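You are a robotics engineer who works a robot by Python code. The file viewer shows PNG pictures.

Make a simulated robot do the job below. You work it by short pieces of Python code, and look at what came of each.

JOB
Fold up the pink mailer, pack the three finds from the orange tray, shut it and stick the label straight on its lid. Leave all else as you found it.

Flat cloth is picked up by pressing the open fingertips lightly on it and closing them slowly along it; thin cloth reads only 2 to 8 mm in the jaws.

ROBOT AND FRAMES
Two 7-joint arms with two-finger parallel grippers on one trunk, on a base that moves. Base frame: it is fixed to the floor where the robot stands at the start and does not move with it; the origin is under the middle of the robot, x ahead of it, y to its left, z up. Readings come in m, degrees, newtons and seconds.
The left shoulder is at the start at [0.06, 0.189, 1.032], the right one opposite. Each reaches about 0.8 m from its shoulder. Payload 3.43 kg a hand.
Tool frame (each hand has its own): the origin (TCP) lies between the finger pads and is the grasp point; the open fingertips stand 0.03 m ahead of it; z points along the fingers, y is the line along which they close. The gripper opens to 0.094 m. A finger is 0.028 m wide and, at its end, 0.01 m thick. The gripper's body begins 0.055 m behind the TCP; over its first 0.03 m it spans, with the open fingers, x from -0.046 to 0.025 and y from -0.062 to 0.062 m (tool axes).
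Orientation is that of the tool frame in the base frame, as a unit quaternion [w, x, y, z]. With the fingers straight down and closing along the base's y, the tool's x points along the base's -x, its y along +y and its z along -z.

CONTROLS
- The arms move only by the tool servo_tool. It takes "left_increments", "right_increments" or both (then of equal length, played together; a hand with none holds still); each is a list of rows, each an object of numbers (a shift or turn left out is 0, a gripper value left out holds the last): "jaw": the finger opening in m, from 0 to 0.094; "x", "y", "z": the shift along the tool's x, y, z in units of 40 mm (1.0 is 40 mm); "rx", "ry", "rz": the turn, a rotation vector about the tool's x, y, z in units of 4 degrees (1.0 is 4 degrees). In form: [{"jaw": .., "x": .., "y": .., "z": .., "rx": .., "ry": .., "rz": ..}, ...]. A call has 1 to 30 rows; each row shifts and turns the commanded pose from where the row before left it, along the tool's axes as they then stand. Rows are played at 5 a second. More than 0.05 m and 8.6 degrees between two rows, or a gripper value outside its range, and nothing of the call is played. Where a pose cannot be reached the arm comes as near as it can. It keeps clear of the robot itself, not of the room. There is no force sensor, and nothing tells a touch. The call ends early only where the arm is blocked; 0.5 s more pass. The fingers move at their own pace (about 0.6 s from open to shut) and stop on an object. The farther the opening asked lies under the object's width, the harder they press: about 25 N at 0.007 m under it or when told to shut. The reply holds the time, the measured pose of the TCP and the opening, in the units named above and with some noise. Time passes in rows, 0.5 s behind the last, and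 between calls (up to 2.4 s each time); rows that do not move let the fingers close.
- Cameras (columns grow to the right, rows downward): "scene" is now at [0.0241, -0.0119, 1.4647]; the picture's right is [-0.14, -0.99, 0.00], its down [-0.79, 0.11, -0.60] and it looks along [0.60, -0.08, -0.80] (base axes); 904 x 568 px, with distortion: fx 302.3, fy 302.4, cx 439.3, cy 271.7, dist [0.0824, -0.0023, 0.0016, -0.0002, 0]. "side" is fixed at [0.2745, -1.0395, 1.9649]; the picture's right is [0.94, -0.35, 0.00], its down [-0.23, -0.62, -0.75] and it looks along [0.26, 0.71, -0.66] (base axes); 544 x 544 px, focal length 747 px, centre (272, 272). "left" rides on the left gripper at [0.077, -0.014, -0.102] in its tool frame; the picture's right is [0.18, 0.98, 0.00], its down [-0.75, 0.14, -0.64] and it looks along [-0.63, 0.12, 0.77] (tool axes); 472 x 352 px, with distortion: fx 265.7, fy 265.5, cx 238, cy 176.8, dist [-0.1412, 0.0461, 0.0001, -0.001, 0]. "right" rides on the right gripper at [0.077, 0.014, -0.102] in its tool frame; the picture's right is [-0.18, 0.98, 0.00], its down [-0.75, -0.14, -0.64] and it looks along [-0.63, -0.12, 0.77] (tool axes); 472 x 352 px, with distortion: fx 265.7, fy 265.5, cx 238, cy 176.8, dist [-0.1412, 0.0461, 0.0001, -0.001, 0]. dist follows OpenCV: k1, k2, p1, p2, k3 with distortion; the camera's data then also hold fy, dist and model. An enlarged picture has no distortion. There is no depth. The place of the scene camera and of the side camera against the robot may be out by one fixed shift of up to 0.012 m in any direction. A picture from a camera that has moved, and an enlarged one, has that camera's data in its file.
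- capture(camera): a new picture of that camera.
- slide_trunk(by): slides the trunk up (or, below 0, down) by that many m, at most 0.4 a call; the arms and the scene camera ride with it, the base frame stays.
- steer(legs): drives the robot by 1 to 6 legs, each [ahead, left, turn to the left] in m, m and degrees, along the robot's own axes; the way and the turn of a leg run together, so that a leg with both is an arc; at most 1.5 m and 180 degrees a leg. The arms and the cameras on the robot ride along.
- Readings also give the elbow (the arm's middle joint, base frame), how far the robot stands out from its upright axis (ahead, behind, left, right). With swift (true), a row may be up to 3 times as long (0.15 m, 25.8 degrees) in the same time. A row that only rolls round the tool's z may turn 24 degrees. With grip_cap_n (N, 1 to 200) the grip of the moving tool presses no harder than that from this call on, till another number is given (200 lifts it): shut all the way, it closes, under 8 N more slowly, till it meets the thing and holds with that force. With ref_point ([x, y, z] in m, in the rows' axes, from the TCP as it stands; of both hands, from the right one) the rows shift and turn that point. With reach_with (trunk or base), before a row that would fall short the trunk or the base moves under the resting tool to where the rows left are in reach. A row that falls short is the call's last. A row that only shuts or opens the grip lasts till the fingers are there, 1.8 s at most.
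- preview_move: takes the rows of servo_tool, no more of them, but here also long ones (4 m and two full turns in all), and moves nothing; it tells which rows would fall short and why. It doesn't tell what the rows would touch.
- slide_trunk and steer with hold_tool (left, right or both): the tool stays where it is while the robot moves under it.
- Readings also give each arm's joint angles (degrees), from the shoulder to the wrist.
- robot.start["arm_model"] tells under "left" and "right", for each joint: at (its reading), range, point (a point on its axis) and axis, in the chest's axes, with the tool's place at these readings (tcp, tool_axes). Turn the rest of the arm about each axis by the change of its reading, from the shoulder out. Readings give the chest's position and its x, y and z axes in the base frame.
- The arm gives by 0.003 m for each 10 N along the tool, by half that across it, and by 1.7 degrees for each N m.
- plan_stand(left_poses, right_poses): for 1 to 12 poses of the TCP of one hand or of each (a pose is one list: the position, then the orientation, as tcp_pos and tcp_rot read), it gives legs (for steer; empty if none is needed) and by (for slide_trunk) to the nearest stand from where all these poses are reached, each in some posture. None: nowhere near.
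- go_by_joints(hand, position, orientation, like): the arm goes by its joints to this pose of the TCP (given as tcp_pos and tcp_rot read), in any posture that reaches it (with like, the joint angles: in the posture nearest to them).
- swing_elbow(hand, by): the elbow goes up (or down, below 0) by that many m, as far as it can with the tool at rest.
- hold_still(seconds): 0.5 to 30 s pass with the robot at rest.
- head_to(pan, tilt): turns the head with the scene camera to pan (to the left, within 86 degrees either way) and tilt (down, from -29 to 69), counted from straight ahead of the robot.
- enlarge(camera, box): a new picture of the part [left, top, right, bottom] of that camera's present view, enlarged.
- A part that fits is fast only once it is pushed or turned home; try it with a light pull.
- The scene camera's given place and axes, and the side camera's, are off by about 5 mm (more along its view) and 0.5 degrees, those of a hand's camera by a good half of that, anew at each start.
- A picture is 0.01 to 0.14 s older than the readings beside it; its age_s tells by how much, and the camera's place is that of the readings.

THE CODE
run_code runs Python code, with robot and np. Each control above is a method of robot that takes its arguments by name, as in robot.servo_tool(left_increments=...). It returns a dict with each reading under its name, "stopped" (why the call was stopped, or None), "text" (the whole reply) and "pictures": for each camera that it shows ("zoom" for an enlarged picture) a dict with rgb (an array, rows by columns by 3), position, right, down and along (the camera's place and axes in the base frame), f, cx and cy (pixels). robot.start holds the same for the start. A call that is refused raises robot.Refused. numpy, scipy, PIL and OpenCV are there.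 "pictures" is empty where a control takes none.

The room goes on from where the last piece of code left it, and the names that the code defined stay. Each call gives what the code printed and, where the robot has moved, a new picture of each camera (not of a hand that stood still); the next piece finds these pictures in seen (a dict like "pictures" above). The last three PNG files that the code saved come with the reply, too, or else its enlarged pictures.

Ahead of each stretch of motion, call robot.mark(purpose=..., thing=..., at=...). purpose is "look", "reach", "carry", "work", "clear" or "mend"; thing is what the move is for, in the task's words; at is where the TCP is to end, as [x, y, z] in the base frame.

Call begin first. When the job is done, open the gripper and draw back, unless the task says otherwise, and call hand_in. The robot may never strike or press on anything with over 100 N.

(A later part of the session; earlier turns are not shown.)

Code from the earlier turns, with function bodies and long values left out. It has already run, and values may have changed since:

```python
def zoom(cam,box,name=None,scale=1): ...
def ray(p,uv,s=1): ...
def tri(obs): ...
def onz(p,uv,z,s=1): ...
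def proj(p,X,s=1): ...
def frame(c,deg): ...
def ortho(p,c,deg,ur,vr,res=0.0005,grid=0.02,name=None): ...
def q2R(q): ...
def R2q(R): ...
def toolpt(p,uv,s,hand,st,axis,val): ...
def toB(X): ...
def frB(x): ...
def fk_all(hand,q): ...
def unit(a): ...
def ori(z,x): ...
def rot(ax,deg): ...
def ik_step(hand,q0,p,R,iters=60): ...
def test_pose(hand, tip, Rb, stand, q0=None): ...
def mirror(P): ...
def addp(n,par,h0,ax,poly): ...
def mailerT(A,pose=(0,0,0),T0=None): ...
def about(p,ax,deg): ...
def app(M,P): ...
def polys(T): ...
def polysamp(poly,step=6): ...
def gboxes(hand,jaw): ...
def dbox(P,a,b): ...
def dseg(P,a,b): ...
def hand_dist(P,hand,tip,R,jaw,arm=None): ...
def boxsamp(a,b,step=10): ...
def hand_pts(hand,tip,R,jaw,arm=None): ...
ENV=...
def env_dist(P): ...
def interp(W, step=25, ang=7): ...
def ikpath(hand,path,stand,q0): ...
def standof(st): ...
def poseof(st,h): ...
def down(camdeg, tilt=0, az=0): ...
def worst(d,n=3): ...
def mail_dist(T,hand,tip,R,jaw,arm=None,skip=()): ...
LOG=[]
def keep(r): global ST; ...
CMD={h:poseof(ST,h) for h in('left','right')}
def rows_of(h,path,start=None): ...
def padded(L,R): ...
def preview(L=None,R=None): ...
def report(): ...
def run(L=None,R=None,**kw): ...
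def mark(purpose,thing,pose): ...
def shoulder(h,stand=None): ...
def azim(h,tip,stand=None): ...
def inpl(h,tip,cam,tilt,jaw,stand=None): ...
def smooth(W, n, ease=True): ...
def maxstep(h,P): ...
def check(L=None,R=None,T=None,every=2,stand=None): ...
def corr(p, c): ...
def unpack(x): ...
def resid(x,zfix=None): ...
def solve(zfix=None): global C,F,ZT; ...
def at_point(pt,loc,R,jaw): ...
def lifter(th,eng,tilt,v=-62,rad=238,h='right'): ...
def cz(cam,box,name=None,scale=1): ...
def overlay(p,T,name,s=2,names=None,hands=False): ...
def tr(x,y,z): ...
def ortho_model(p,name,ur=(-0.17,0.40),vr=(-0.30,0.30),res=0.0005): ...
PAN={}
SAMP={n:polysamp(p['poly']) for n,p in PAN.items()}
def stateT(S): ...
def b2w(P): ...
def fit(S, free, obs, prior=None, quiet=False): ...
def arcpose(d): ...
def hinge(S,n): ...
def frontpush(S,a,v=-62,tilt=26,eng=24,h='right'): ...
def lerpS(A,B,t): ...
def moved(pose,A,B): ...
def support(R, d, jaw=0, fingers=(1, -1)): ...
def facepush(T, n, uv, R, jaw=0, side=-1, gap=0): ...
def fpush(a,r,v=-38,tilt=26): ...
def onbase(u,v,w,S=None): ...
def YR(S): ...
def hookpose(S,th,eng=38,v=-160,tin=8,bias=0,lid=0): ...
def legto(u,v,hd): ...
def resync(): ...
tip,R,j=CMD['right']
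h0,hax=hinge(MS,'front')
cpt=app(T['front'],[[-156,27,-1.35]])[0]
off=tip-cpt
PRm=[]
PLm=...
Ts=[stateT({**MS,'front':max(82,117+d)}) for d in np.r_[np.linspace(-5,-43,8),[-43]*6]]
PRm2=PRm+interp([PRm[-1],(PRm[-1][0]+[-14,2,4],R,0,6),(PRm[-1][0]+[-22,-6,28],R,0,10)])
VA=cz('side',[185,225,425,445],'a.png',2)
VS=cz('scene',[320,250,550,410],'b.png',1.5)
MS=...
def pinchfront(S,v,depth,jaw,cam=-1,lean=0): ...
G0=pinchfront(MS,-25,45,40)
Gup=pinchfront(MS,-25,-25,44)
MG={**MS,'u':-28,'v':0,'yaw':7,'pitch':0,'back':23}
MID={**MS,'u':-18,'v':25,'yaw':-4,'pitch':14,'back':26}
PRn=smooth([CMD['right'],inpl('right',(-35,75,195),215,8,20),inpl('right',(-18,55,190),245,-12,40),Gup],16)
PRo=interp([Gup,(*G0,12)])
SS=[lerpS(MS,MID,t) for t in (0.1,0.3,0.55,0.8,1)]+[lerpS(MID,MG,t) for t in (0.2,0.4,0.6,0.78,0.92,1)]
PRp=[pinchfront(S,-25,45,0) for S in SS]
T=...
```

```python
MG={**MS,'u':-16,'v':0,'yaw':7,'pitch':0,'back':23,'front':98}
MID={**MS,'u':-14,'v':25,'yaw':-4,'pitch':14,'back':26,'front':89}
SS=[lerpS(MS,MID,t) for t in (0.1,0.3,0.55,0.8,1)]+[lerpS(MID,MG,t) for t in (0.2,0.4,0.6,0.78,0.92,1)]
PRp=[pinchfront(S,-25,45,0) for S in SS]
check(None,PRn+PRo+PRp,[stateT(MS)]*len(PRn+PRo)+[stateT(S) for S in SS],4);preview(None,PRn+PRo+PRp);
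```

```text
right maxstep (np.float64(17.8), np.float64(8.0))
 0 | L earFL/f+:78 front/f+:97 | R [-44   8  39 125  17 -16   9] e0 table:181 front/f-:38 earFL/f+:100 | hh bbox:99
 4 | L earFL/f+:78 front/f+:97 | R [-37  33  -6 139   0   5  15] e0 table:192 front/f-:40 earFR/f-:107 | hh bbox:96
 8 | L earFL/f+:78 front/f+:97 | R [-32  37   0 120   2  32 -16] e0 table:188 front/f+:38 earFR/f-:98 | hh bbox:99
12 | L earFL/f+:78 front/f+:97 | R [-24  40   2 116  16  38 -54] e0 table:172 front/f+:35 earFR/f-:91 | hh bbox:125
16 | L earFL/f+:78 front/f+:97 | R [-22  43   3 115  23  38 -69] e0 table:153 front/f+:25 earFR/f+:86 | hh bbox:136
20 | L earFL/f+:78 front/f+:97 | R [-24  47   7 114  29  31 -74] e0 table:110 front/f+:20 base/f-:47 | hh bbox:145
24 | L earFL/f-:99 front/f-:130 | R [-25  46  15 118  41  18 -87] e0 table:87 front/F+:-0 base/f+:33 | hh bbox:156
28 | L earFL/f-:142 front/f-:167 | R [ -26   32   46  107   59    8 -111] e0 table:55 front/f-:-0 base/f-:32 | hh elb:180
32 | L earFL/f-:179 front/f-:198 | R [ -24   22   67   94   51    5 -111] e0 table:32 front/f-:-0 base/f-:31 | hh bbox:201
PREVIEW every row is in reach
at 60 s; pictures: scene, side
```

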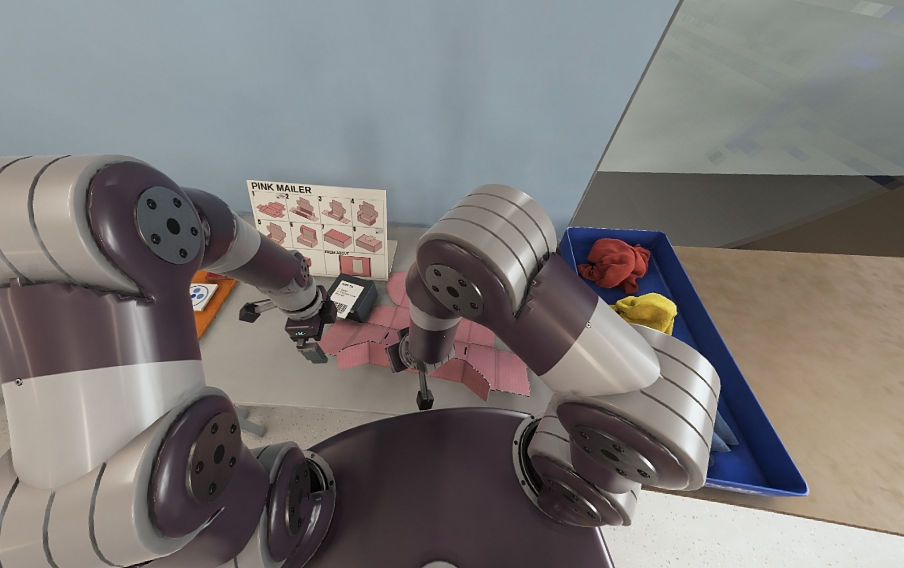

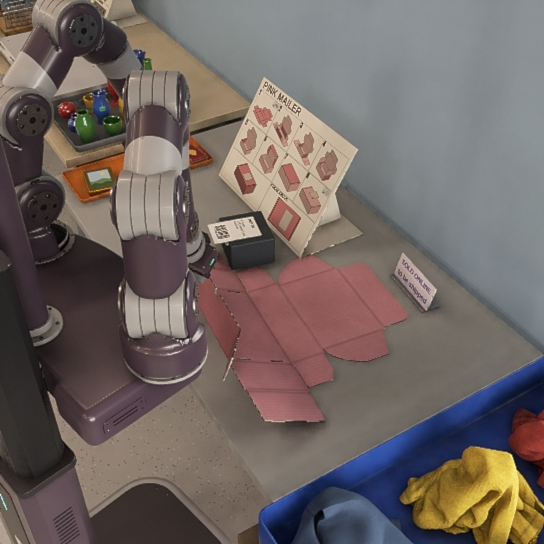

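```python
mark('reach','pink mailer: front wall',G0)
run(None,PRn+PRo)
VR=cz('right',[60,0,420,240],'a.png',2)
overlay(VR,stateT(MS),'a.png',2.3,names=['front','base','earFR','earFL'])
```

```text
left tip [-49.1 263.7 226.1] err [ 0.9 -1.3  1.1] rot [-0.1  0.1  0. ] jaw 92.3 q [1.0, 6.4, 28.5, 119.3, 0.2, 25.8, -97.1]
right tip [-46.   52.9 102.7] err [ 1.3  2.3 -8. ] rot [-0.1  0.2  0.2] jaw 40.2 q [-24.5, 50.7, 5.1, 114.1, 31.1, 29.6, -75.5]
t 64.9 stand [-343.1   -2.4  420.9   12.9] stopped None
at 65 s; pictures: scene, right, side, a.png
```

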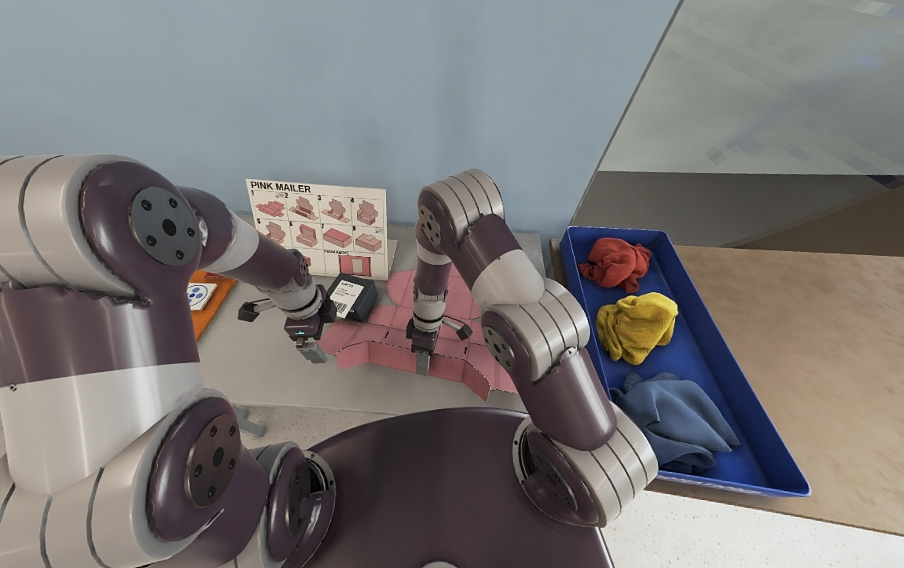

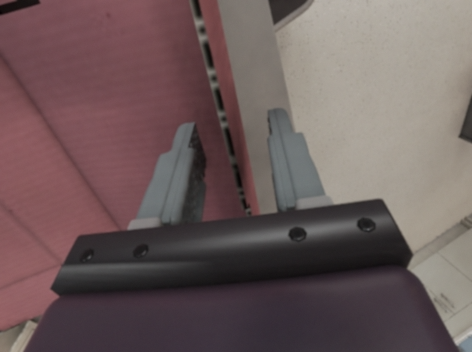

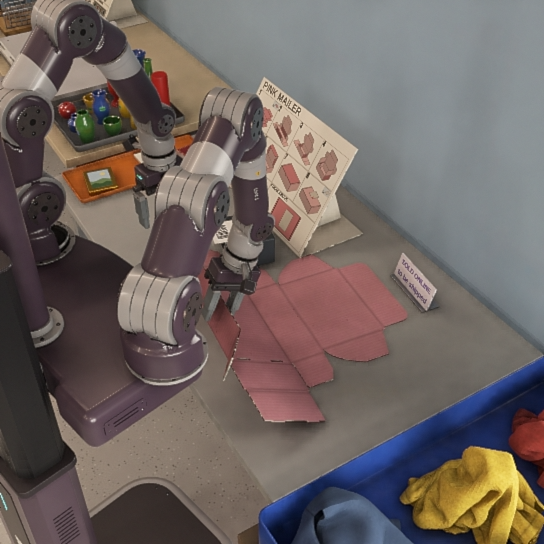

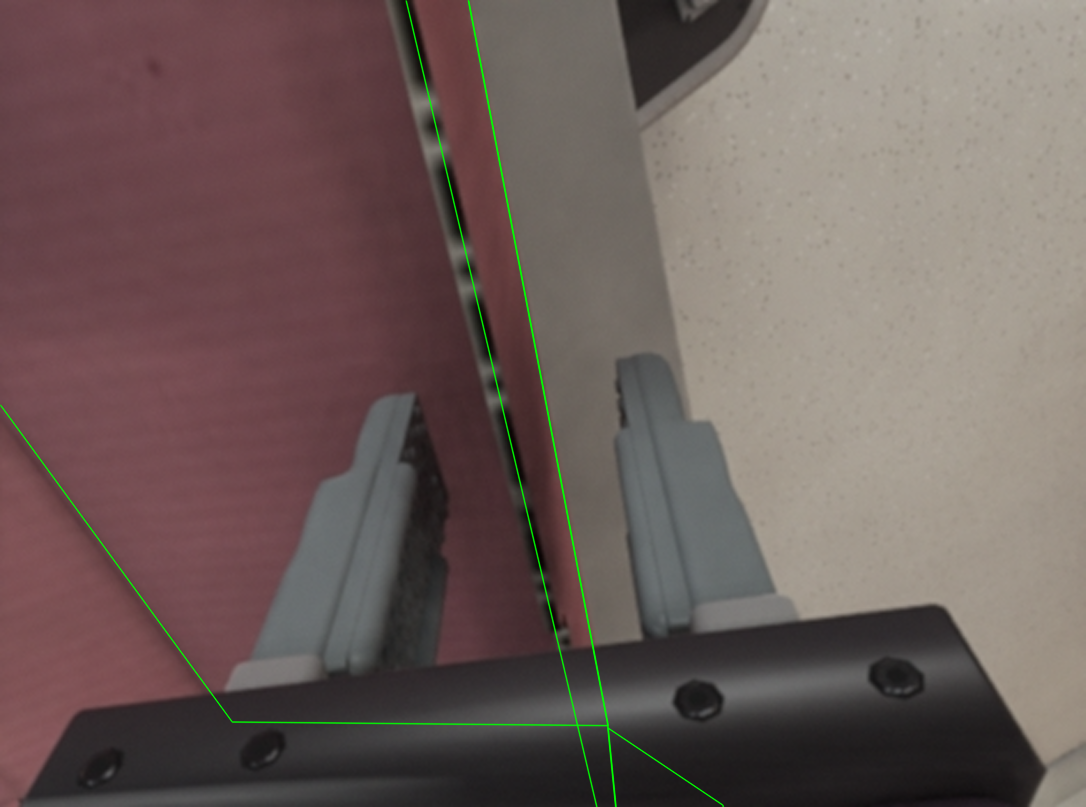

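```python
for l in LOG[-3:]: print([x for x in l['text'].split('\n') if not any(x.startswith(k) for k in('left_','right_','clock','trunk','robot','stands','chest','head'))])
def sync(h):
    t,R,j=poseof(ST,h);CMD[h]=(t,R,CMD[h][2])
sync('right')
def carry(pose,A,B,n='front',jaw=0):
    M=stateT(B)[n]@np.linalg.inv(stateT(A)[n]);return (app(M,[pose[0]])[0],M[:3,:3]@pose[1],jaw)
g=CMD['right']
SS=[lerpS(MS,MID,t) for t in (0.08,0.25,0.48,0.74,1)]+[lerpS(MID,MG,t) for t in (0.2,0.4,0.6,0.78,0.92,1)]
PRp=[(g[0],g[1],0)]*2+[carry(g,MS,S) for S in SS]
preview(None,PRp);print(maxstep('right',PRp))
```

```text
[]
["right hand out of reach, approached as far as the arm can: row 14 (row 14: the arm would meet the robot's body; short by 0.007 m and 0.0 degrees)", "left joints allow a turn about the tool's z of: [70.0, -260.0]", "right joints allow a turn about the tool's z of: [0.0, -180.0]"]
["right joints allow a turn about the tool's z of: [250.0, -100.0]"]
PREVIEW every row is in reach
(np.float64(18.3), np.float64(2.4))
at 65 s; pictures: scene, side
```

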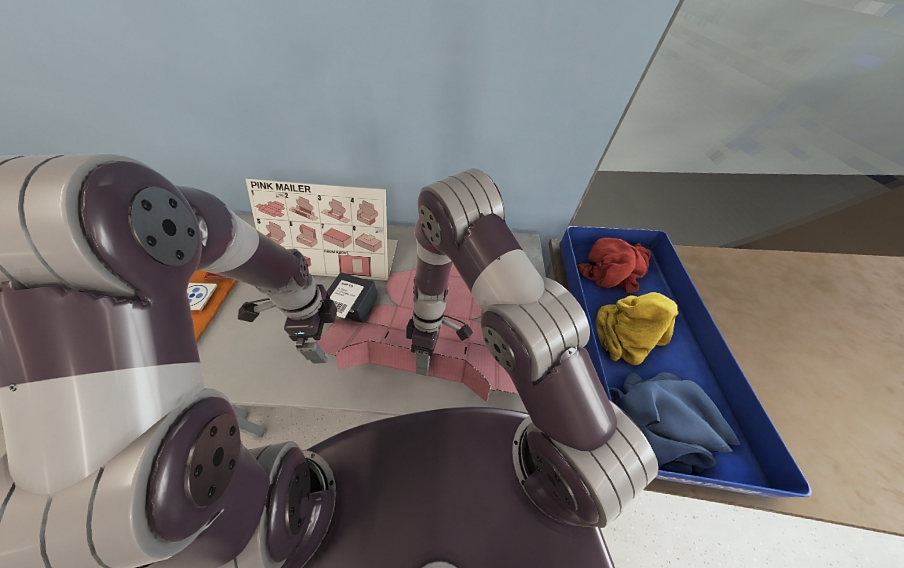

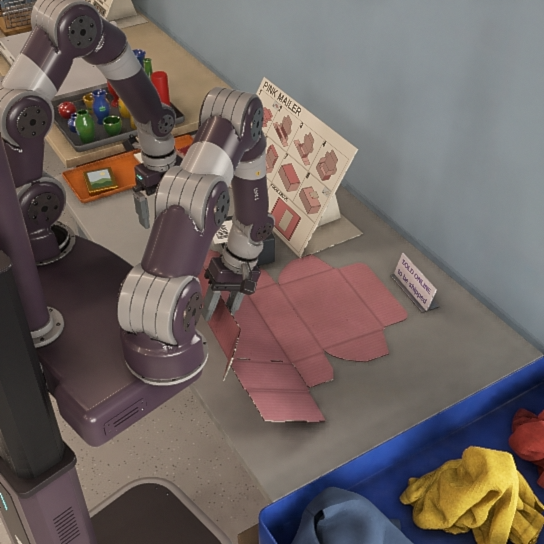

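```python
def notes(r): return [x for x in r['text'].split('\n') if not any(x.startswith(k) for k in('left_','right_','clock','trunk','robot','stands','chest','head','left joints','right joints'))]
def run(L=None,R=None,**kw):
    L,R,n=padded(L,R);k=int(np.ceil(n/30));m=int(np.ceil(n/k))
    for i in range(0,n,m):
        a={}
        if L:a['left_increments']=rows_of('left',L[i:i+m])
        if R:a['right_increments']=rows_of('right',R[i:i+m])
        r=keep(robot.servo_tool(**a,**kw))
        if L:CMD['left']=L[i:i+m][-1][:3]
        if R:CMD['right']=R[i:i+m][-1][:3]
        nt=notes(r)
        if nt: print('NOTES',nt)
        if r['stopped'] or any('out of reach' in x for x in nt): print('!!!! STOPPED',r['stopped']);break
    report();return r
HL=(onbase(0,238,40,MG),YR(MG)@down(90),94)
PLp=[CMD['left']]*4+smooth([CMD['left'],(np.array([-48,255,150.]),HL[1],94),HL],9)
check(PLp,PRp,[stateT(MS)]*2+[stateT(S) for S in SS],2);r=preview(PLp,PRp)
if 'every row is in reach' in r['text']:
    mark('mend','pink mailer: carry the blank back to the middle and lay its base flat',PRp[-1])
    run(PLp,PRp)
    VA=cz('side',[170,215,430,485],'a.png',2)
```

```text
left maxstep (np.float64(33.0), np.float64(0.0))
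right maxstep (np.float64(18.3), np.float64(2.4))
 0 | L [  1   7  27 120   0  25 -97] e0 label:157 earFL/f+:78 front/f+:97 | R [-24  51   5 114  31  30 -75] e0 table:99 front/F+:-4 base/f+:25 | hh bbox:141
 2 | L [  1   9  25 121   0  25 -97] e0 label:157 earFL/f+:83 front/f+:102 | R [-25  50   6 114  32  28 -76] e0 table:96 front/F+:-4 base/f+:25 | hh bbox:142
 4 | L [  1  11  25 122   0  23 -97] e0 label:149 earFL/f-:87 front/f+:121 | R [-26  48  11 118  39  19 -85] e0 table:82 front/F+:-4 base/f+:25 | hh bbox:150
 6 | L [  0  16  28 120   0  16 -96] e0 label:118 earFL/f-:76 front/f-:114 | R [ -26   41   28  115   58   10 -105] e0 table:61 front/F+:-4 base/f+:25 | hh elb:156
 8 | L [ -2  26  33 115   0   6 -94] e0 label:79 earFL/f-:46 inL/f-:92 | R [ -26   35   43  107   60    8 -112] e0 table:47 front/F+:-4 base/f-:25 | hh elb:154
10 | L [ -4  35  37 109   0   0 -92] e0 table:64 inL/f-:54 earFL/F-:55 | R [ -25   29   57   99   57    6 -114] e0 table:33 front/F+:-4 base/f-:24 | hh elb:158
12 | L [ -5  39  38 106   0  -2 -91] e0 table:40 inL/f+:39 spL/f+:42 | R [ -25   25   65   94   52    5 -112] e0 table:24 front/F+:-4 base/f-:23 | hh elb:163
PREVIEW every row is in reach
left tip [-45.6 235.6  41.6] err [-0.6 -0.6  1.6] rot [0.  0.2 0. ] jaw 92.3 q [-4.9, 34.8, 44.8, 101.1, 2.1, -0.6, -93.1]
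right tip [-86.5 -28.5  30. ] err [-1.6  2.6  4. ] rot [ 0.1 -0.  -0.5] jaw 7.2 q [-24.8, 25.8, 62.0, 97.3, 67.1, 4.5, -126.4]
t 68.2 stand [-344.3   -2.2  421.8   12.9] stopped None
at 68 s; pictures: scene, right, left, side, a.png
```

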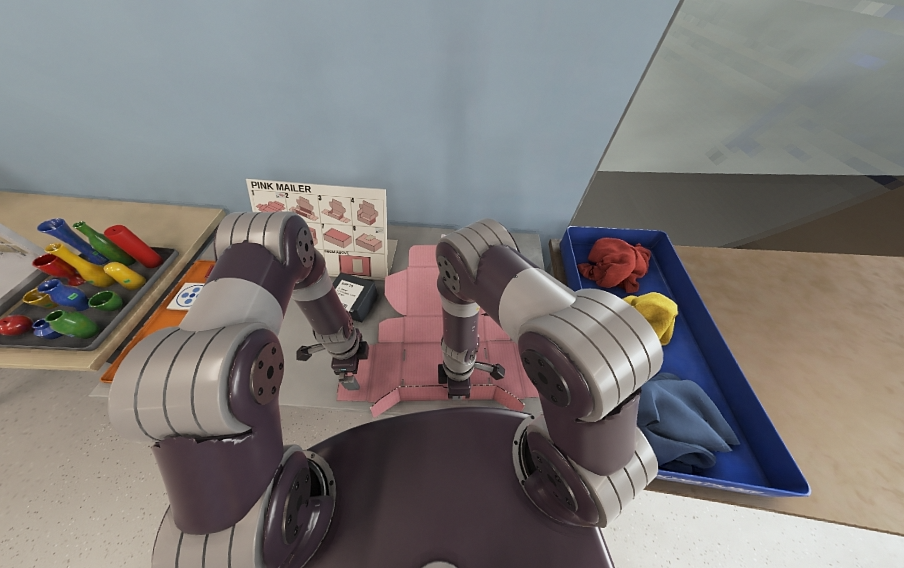

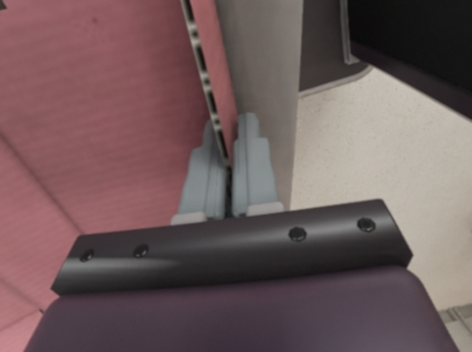

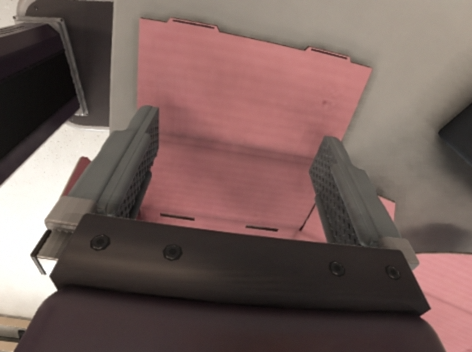

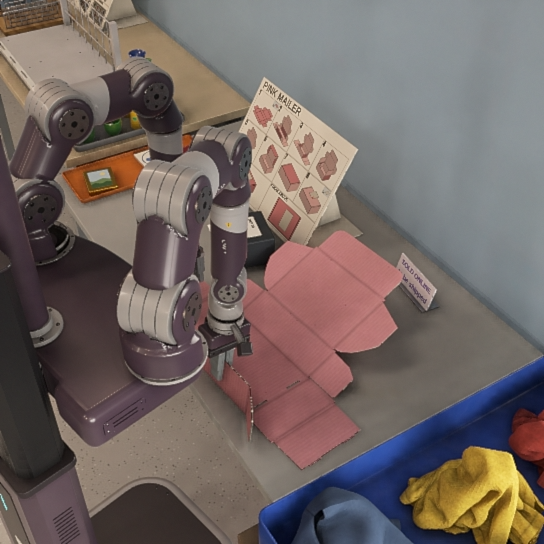

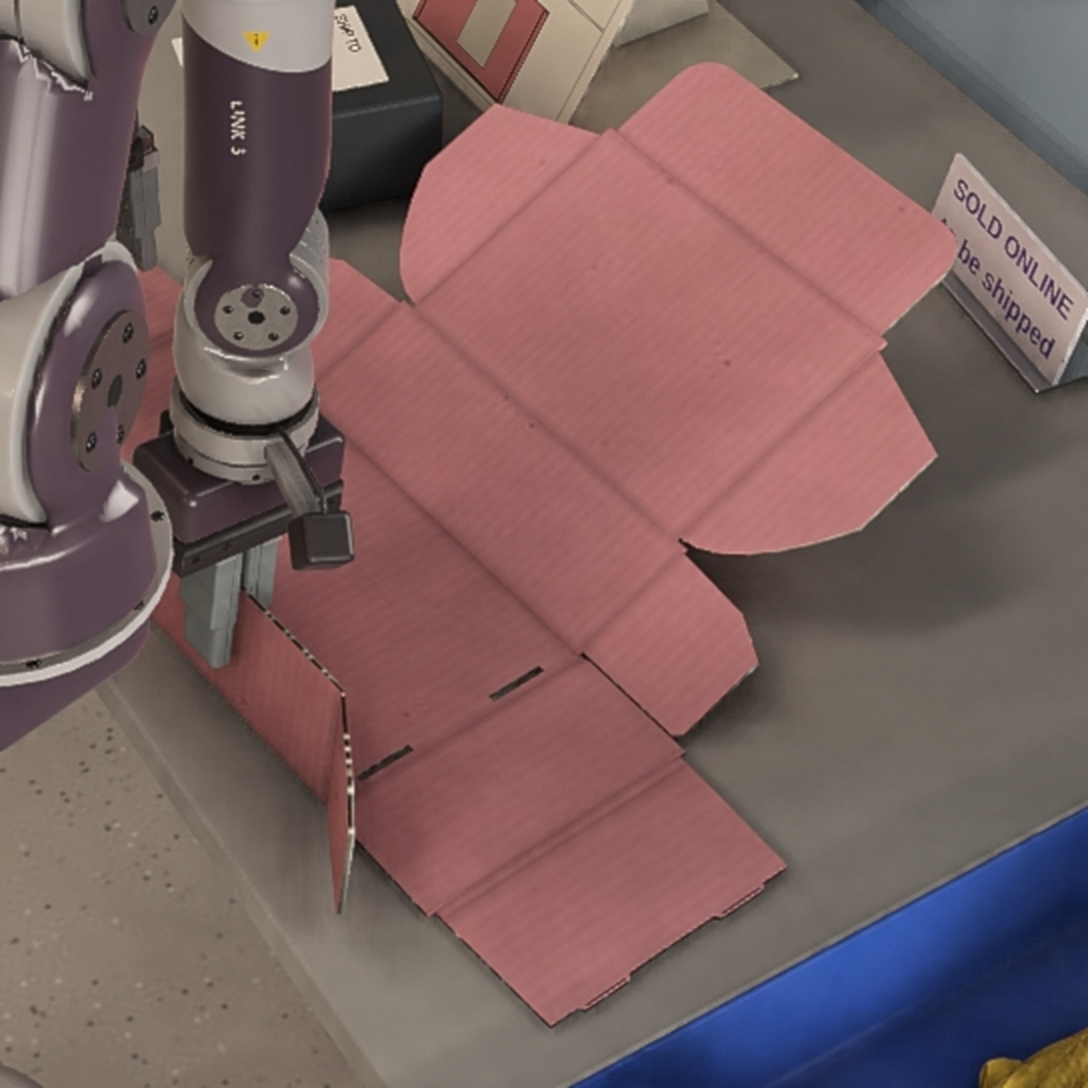

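```python
MS=fit({**MG},['u','v','yaw','back','lid','front','earFR'],[(VA,2,[('lid',311,-112,886,345),('lid',311,112,612,128),('wingR',280,-180.5,937,456),('wingR',224,-180.5,862,528),('wingL',280,180.5,497,103),
('earBR',139,-194.5,759,663),('base',42,-117,516,683),('base',-42,-117,385,763),('inR',73,-284,787,867),('inR',-73,-284,552,1025),('earFR',-139,-194.5,352,833),('earFR',-82,-194.5,339,912),('front',-157,-121,343,694)])])
MF={**MS,'pitch':0}
HL=(onbase(0,238,-4.5),YR(MF)@down(90),94)
PLq=interp([CMD['left'],(onbase(0,238,10),HL[1],94,12),(*HL,4)])
g=CMD['right']
Hk=hookpose(MF,MS['back'],eng=38,bias=-4,lid=MS['lid']);print(Hk[0])
up=(g[0]-g[1][:,2]*70,g[1],30)
Hup=(Hk[0]+[4,-4,55],Hk[1],0)
PRq=[g]*(len(PLq)-1)+[(g[0],g[1],30)]*2+smooth([(g[0],g[1],30),up,(np.array([20,-85,135.]),YR(MF)@down(235,5,120),15),(np.array([190,-125,135.]),YR(MF)@down(190,8,90),0),Hup,Hk],22)
check(PLq,PRq,stateT({**MF,'front':88}),2);preview(PLq,PRq);print(len(PRq))
```

```text
{'u': -14.2, 'v': 4.4, 'yaw': 6.1, 'pitch': 0.0, 'back': 22.1, 'w': 0.0, 'lid': 1.2, 'front': 98.9, 'outR': 0.1, 'earFR': -32.9, 'earFL': -33.7} 
 res [ 0 -3  0  1  0 -1 -2  2  1  2  0 -1  2  0  0  0 -1 -2 -3 -1  0  2  0  7  3 -2]
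[ 291.9412 -118.4272   45.8211]
left maxstep (np.float64(10.3), np.float64(0.3))
right maxstep (np.float64(41.3), np.float64(10.2))
 0 | L [ -4  37  45  98   0  -1 -92] e0 table:30 inL/f+:29 spL/f-:32 | R [ -24   27   62   96   61    5 -121] e0 table:24 front/f+:-3 base/f-:23 | hh elb:161
 2 | L [ -4  41  45  95   0  -1 -93] e0 table:10 inL/f+:9 spL/f-:19 | R [ -24   26   64   95   54    5 -114] e0 table:24 front/f+:-3 base/f-:23 | hh elb:165
 4 | L [ -4  43  46  94   0  -2 -93] e0 table:3 inL/f+:1 spL/f-:17 | R [ -24   25   65   94   50    5 -110] e0 table:24 front/f+:-3 base/f-:23 | hh elb:166
 6 | L [ -4  44  46  93   0  -2 -93] e0 table:-4 inL/f-:-4 spL/f-:16 | R [ -24   24   66   93   46    6 -106] e0 table:22 front/F+:-1 base/f-:21 | hh elb:168
 8 | L [ -4  44  46  93   0  -2 -93] e0 table:-4 inL/f-:-4 spL/f-:16 | R [ -24   23   64   96   43    6 -103] e0 table:35 front/F+:1 base/f-:34 | hh elb:168
10 | L [ -4  44  46  93   0  -2 -93] e0 table:-4 inL/f-:-4 spL/f-:16 | R [-24  22  55 105  38   6 -98] e0 table:65 front/f+:2 base/f-:64 | hh elb:168
12 | L [ -4  44  46  93   0  -2 -93] e0 table:-4 inL/f-:-4 spL/f-:16 | R [-23  22  44 114  31   7 -92] e0 table:94 front/f+:21 earFR/f+:83 | hh elb:168
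14 | L [ -4  44  46  93   0  -2 -93] e0 table:-4 inL/f-:-4 spL/f-:16 | R [-16  21  39 119  31   8 -85] e0 table:117 front/f+:48 earFR/f+:82 | hh wrist:191
16 | L [ -4  44  46  93   0  -2 -93] e0 table:-4 inL/f-:-4 spL/f-:16 | R [ -3  24  30 120  27  10 -75] e0 table:133 front/f+:92 earFR/f+:99 | hh wrist:230
18 | L [ -4  44  46  93   0  -2 -93] e0 table:-4 inL/f-:-4 spL/f-:16 | R [  5  34  19 113  21  17 -57] e0 table:133 back/f-:116 earBR/f-:116 | hh wrist:264
20 | L [ -4  44  46  93   0  -2 -93] e0 table:-4 inL/f-:-4 spL/f-:16 | R [ 10  44  11 100  16  27 -37] e0 table:133 wingR/f-:86 lid/f+:93 | hh elb:308
22 | L [ -4  44  46  93   0  -2 -93] e0 table:-4 inL/f-:-4 spL/f-:16 | R [ 11  57   3  82  13  39 -21] e0 table:129 wingR/f-:53 lid/f+:64 | hh elb:313
24 | L [ -4  44  45  93   0  -2 -93] e0 table:-4 inL/f-:-4 spL/f-:16 | R [ 11  73  -4  62  10  50 -13] e0 table:109 wingR/f+:28 lid/f+:42 | hh elb:316
26 | L [ -4  44  45  93   0  -2 -93] e0 table:-4 inL/f-:-4 spL/f-:16 | R [ 11  78  -5  58  10  50 -11] e0 table:85 wingR/f+:7 lid/f+:36 | hh elb:315
28 | L [ -4  44  45  93   0  -2 -93] e0 table:-4 inL/f-:-4 spL/f-:16 | R [ 11  81  -5  56  11  49 -11] e0 table:57 wingR/F+:4 lid/F+:32 | hh elb:313
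29 | L [ -4  44  45  93   0  -2 -93] e0 table:-4 inL/f-:-4 spL/f-:16 | R [ 11  83  -4  55  11  48 -11] e0 table:44 wingR/F+:2 lid/F+:33 | hh elb:312
PREVIEW every row is in reach
30
at 68 s; pictures: scene, side
```

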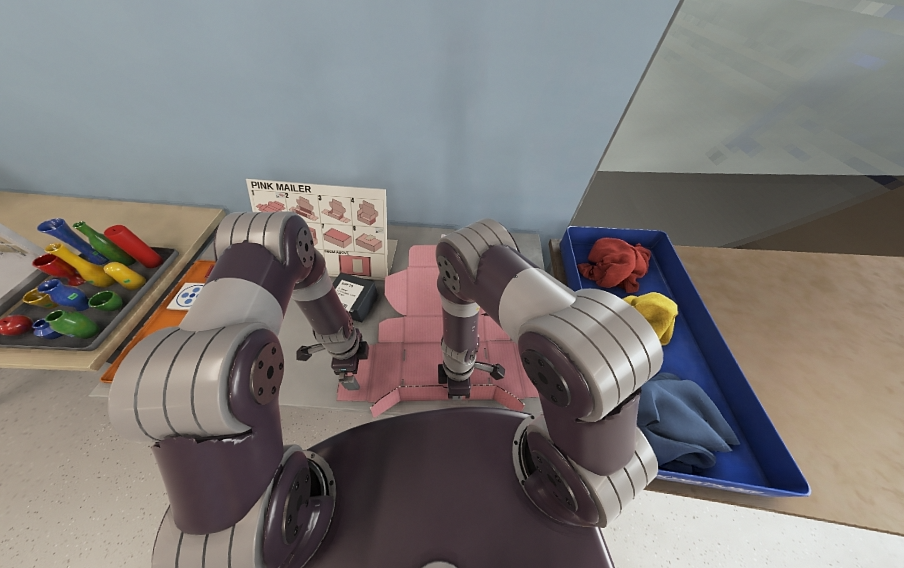

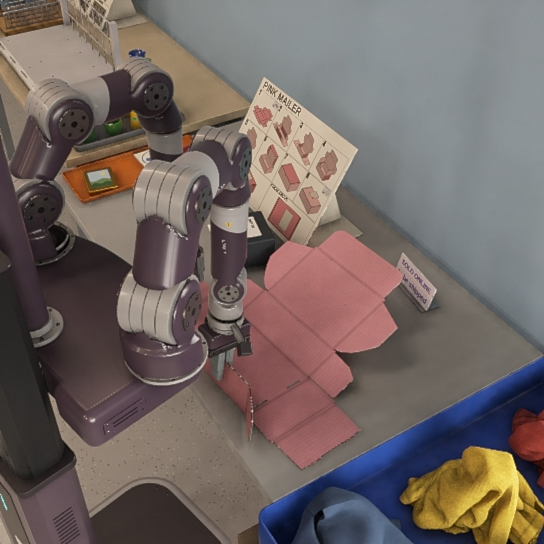

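```python
up=(g[0]-g[1][:,2]*72+[-8,0,0],g[1],50)
Hk=hookpose(MF,MS['back'],eng=38,bias=-6,lid=MS['lid'])
Hup=(Hk[0]+[4,-6,50],Hk[1],0)
PRq1=[g]*(len(PLq)-1)+[(g[0],g[1],50)]*2
PRq2=smooth([(g[0],g[1],50),up,(np.array([20,-85,135.]),YR(MF)@down(235,5,120),20),(np.array([190,-125,135.]),YR(MF)@down(190,8,90),0),Hup,Hk],28)
print(maxstep('right',PRq1+PRq2))
mark('reach','pink mailer: hold the left side flap',HL)
run(PLq,PRq1)
mark('reach','pink mailer: behind the right lid wing',Hk)
run(None,PRq2)
VR=cz('right',[60,0,420,240]);overlay(VR,stateT({**MF,'front':82}),'a.png',2.3,names=['lid','wingR','flap'])
VA=cz('side',[300,230,430,360],'b.png',2)
```

```text
(np.float64(32.2), np.float64(8.0))
left tip [-39.5 239.8   1.5] err [-0.  -1.3  6. ] rot [0. 0. 0.] jaw 92.3 q [-4.1, 44.9, 42.4, 95.9, 0.5, -3.3, -93.1]
right tip [-86.6 -31.8  26.1] err [-1.7 -0.7  0.1] rot [ 0.1 -0.3 -0.5] jaw 49.9 q [-24.7, 26.4, 63.4, 95.5, 67.2, 4.3, -126.7]
t 70.1 stand [-344.4   -2.8  424.6   12.9] stopped None
left tip [-39.3 239.6   1.5] err [ 0.2 -1.5  6. ] rot [0. 0. 0.] jaw 92.3 q [-4.1, 44.7, 42.6, 96.1, 1.4, -3.5, -94.1]
right tip [ 293.  -121.3   49.1] err [-0.7 -3.   2.5] rot [ 0.1 -0.4  0. ] jaw 0.0 q [10.8, 87.0, -14.7, 62.1, 11.2, 46.2, -11.9]
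t 76.1 stand [-343.2   -4.4  423.9   12.9] stopped None
at 76 s; pictures: scene, right, left, side, a.png, b.png
```

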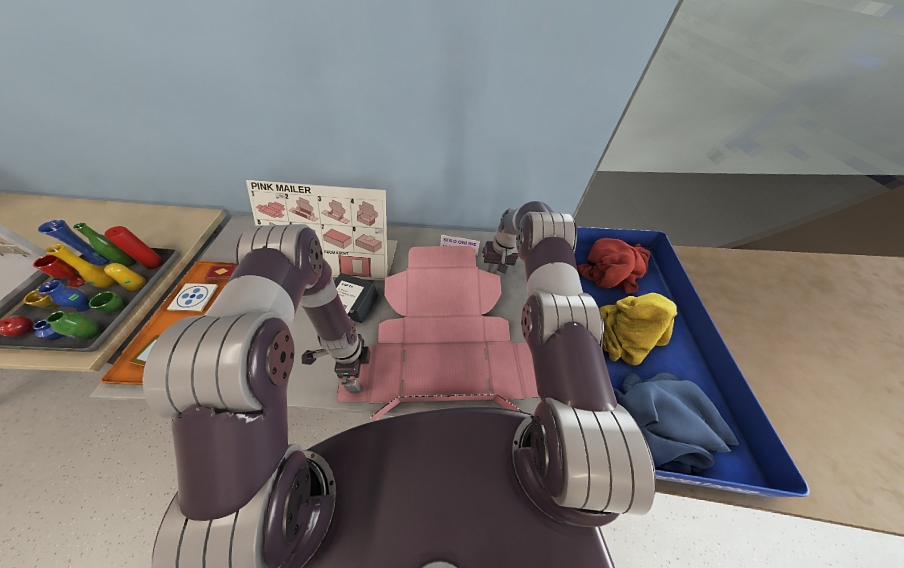

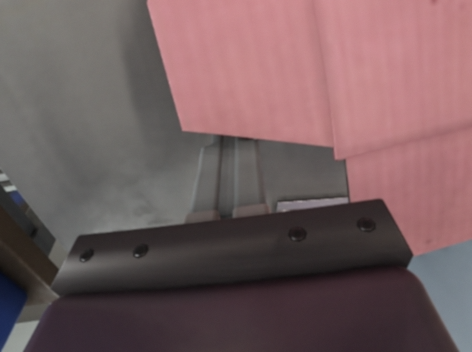

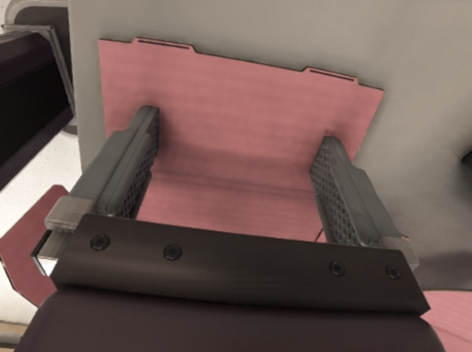

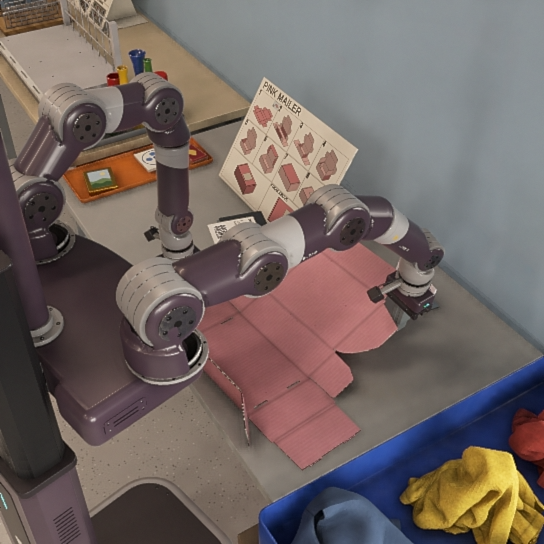

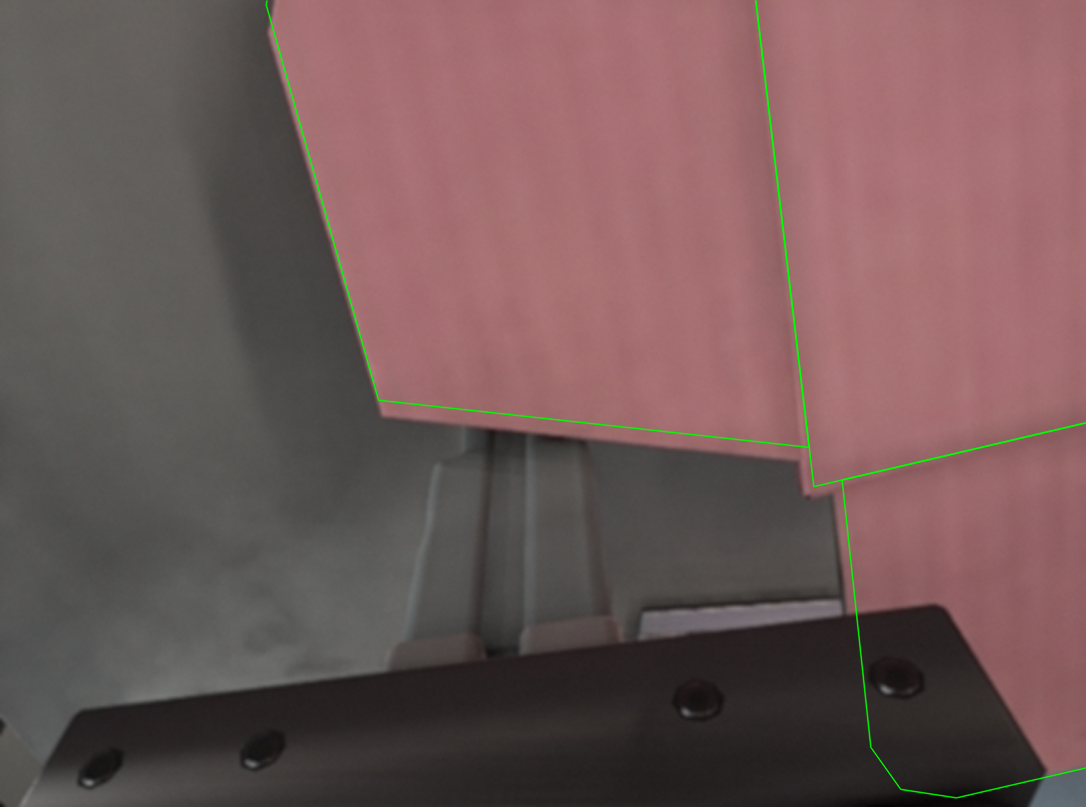

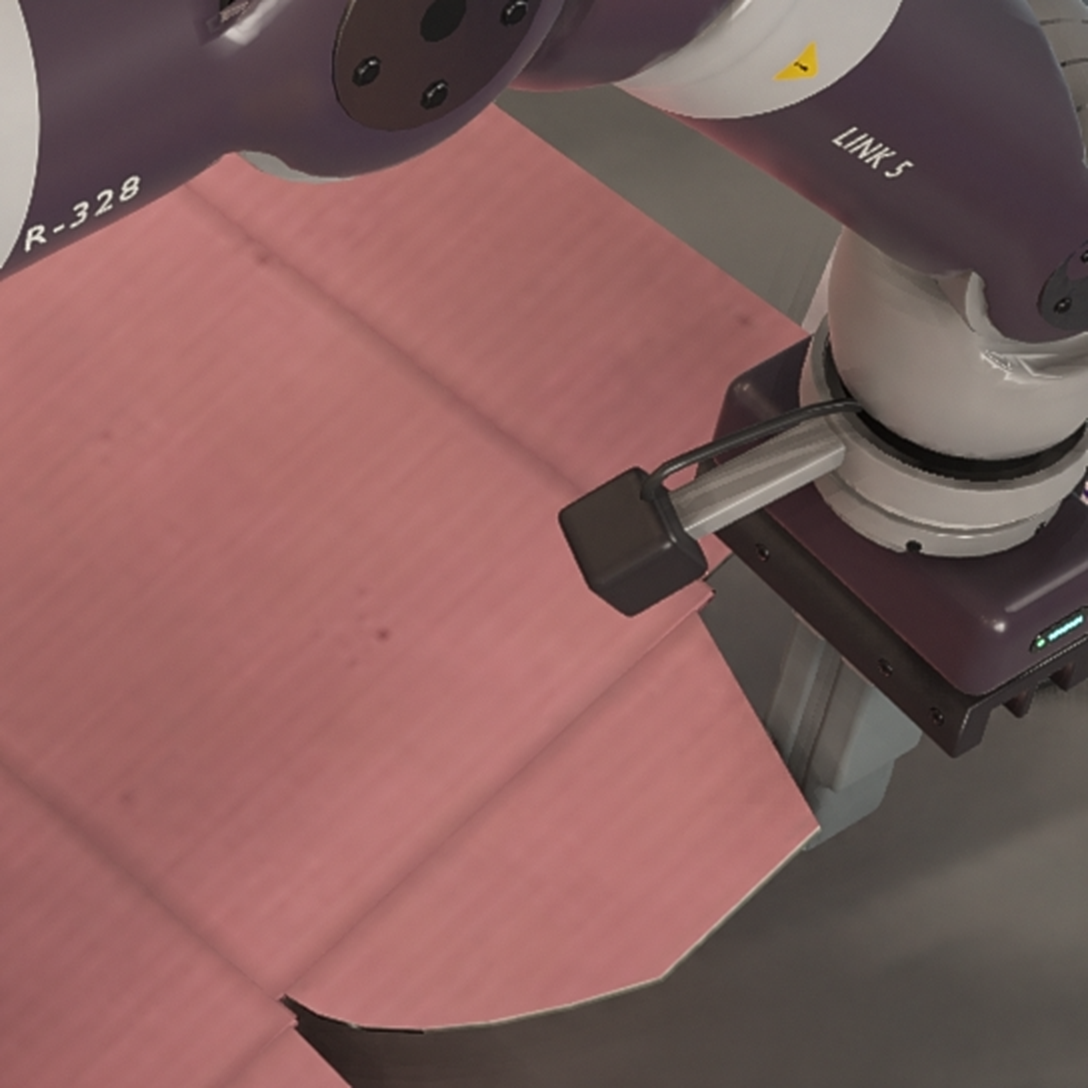

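```python
sync('right')
def hookpose(S,th,eng=36,v=-160,tin=8,bias=-4.5,lid=0):
    T=stateT({**S,'back':th,'lid':lid});R=YR(S)@down(180,tin,90)
    ue=304-24*(abs(v)-112)/68.5+2.5-bias
    if th+lid<=90:
        c=app(T['wingR'],[[ue,v,-1.3]])[0];return (c-R@np.array([14,0,-eng]),R,0)
    p=facepush(T,'wingR',(ue-eng-14*np.sin(np.radians(th+lid-90)),v+eng*np.sin(np.radians(tin))),R);return p
ths=np.r_[23.5,26,30,35,np.linspace(41,149,19)]
PRr=[hookpose(MF,t) for t in ths]
print(PRr[0][0],CMD['right'][0])
check(None,PRr,[stateT({**MF,'front':82,'back':t,'lid':0}) for t in ths],2);r=preview(None,PRr)
```

```text
[ 291.5643 -118.7475   50.0626] [ 293.0343 -121.2766   49.0967]
right maxstep (np.float64(22.5), np.float64(0.4))
 0 | L inL/f-:-4 spL/f-:16 | R [ 10  85 -10  59  11  47 -11] e0 table:49 wingR/F+:2 lid/F+:33 | hh elb:313
 2 | L inL/f-:-4 spL/f-:16 | R [ 10  78  -6  65  11  45 -12] e0 table:70 wingR/F+:2 flap/body:28 | hh elb:314
 4 | L inL/f-:-4 spL/f-:16 | R [ 11  67  -3  76  12  41 -13] e0 table:104 wingR/F+:2 flap/body:16 | hh elb:314
 6 | L inL/f-:-4 spL/f-:16 | R [ 11  57   0  87  13  37 -15] e0 table:135 wingR/F+:2 flap/body:6 | hh elb:315
 8 | L inL/f-:-4 spL/f-:16 | R [ 11  48   2  98  15  33 -17] e0 table:158 wingR/F+:2 flap/body:5 | hh elb:318
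10 | L inL/f-:-4 spL/f-:16 | R [ 12  40   4 109  17  28 -20] e0 table:173 wingR/F+:2 flap/body:5 | hh elb:319
12 | L inL/f-:-4 spL/f-:16 | R [ 12  33   8 118  21  23 -25] e0 table:179 wingR/F+:1 flap/body:5 | hh wrist:310
14 | L inL/f-:-4 spL/f-:16 | R [ 13  28  13 124  27  18 -32] e0 table:176 wingR/f+:2 flap/body:9 | hh wrist:304
16 | L inL/f-:-4 wingL/bbox:12 | R [ 14  22  23 126  38  13 -45] e0 table:165 wingR/f+:2 flap/body:27 | hh wrist:301
18 | L inL/f-:-4 wingL/bbox:11 | R [ 15  13  40 122  53  10 -60] e0 table:147 wingR/f-:2 lid/f+:33 | hh wrist:300
20 | L inL/f-:-4 wingL/bbox:12 | R [ 16   3  60 114  62   9 -71] e0 table:122 wingR/f-:2 lid/f+:33 | hh wrist:301
22 | L inL/f-:-4 spL/f-:16 | R [ 17  -4  77 106  71   8 -81] e0 table:93 wingR/f-:2 lid/f+:33 | hh wrist:305
PREVIEW right hand would fall short: row 22, 23 (row 22: the arm would meet the robot's body; short by 0.015 m and 0.0 degrees; the last pose is in reach with the trunk moved by 0.05 m; with reach_with the robot looks for a place from which the rows are in reach)
at 76 s; pictures: scene, side
```

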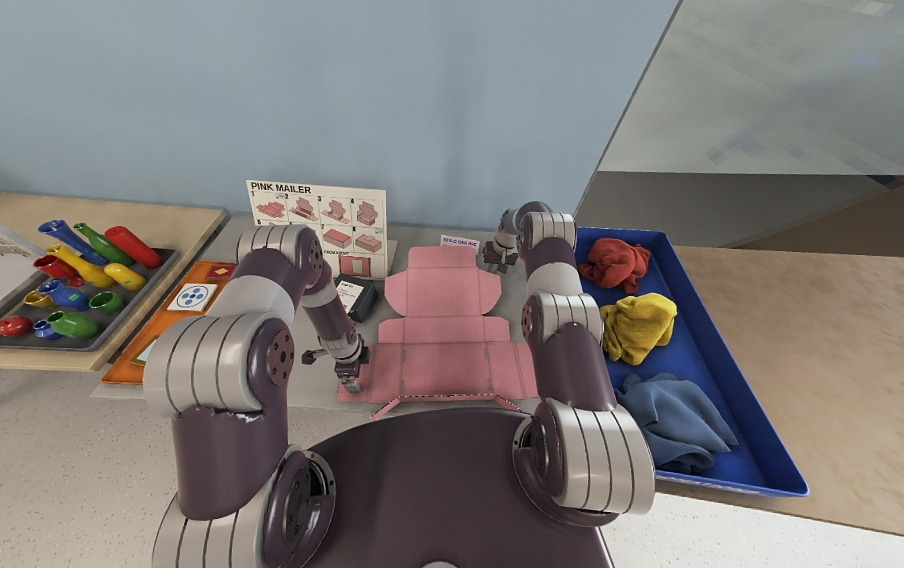

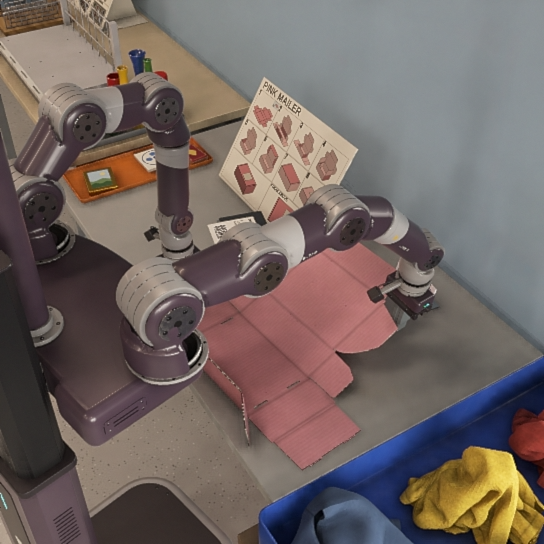

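```python
mark('work','pink mailer: fold the back wall up',PRr[-1])
run(None,PRr[:8])
VR=cz('right',[60,0,420,240]);overlay(VR,stateT({**MF,'front':82,'back':ths[7],'lid':0}),'a.png',2.3,names=['lid','wingR','flap'])
VA=cz('side',[170,215,430,485]);overlay(VA,stateT({**MF,'front':82,'back':ths[7],'lid':0}),'b.png',2)
```

```text
left tip [-39.4 239.6   1.5] err [ 0.1 -1.5  6. ] rot [ 0.1  0.1 -0.1] jaw 92.3 q [-4.1, 44.8, 42.5, 95.9, 1.7, -3.3, -94.5]
right tip [ 206.4 -126.9  151.8] err [0.  1.  2.8] rot [ 0.2 -0.3 -0.1] jaw 0.0 q [11.2, 57.5, -9.7, 98.7, 14.4, 34.6, -16.4]
t 78.1 stand [-343.2   -3.2  425.2   12.9] stopped None
at 78 s; pictures: scene, right, side, a.png, b.png
```

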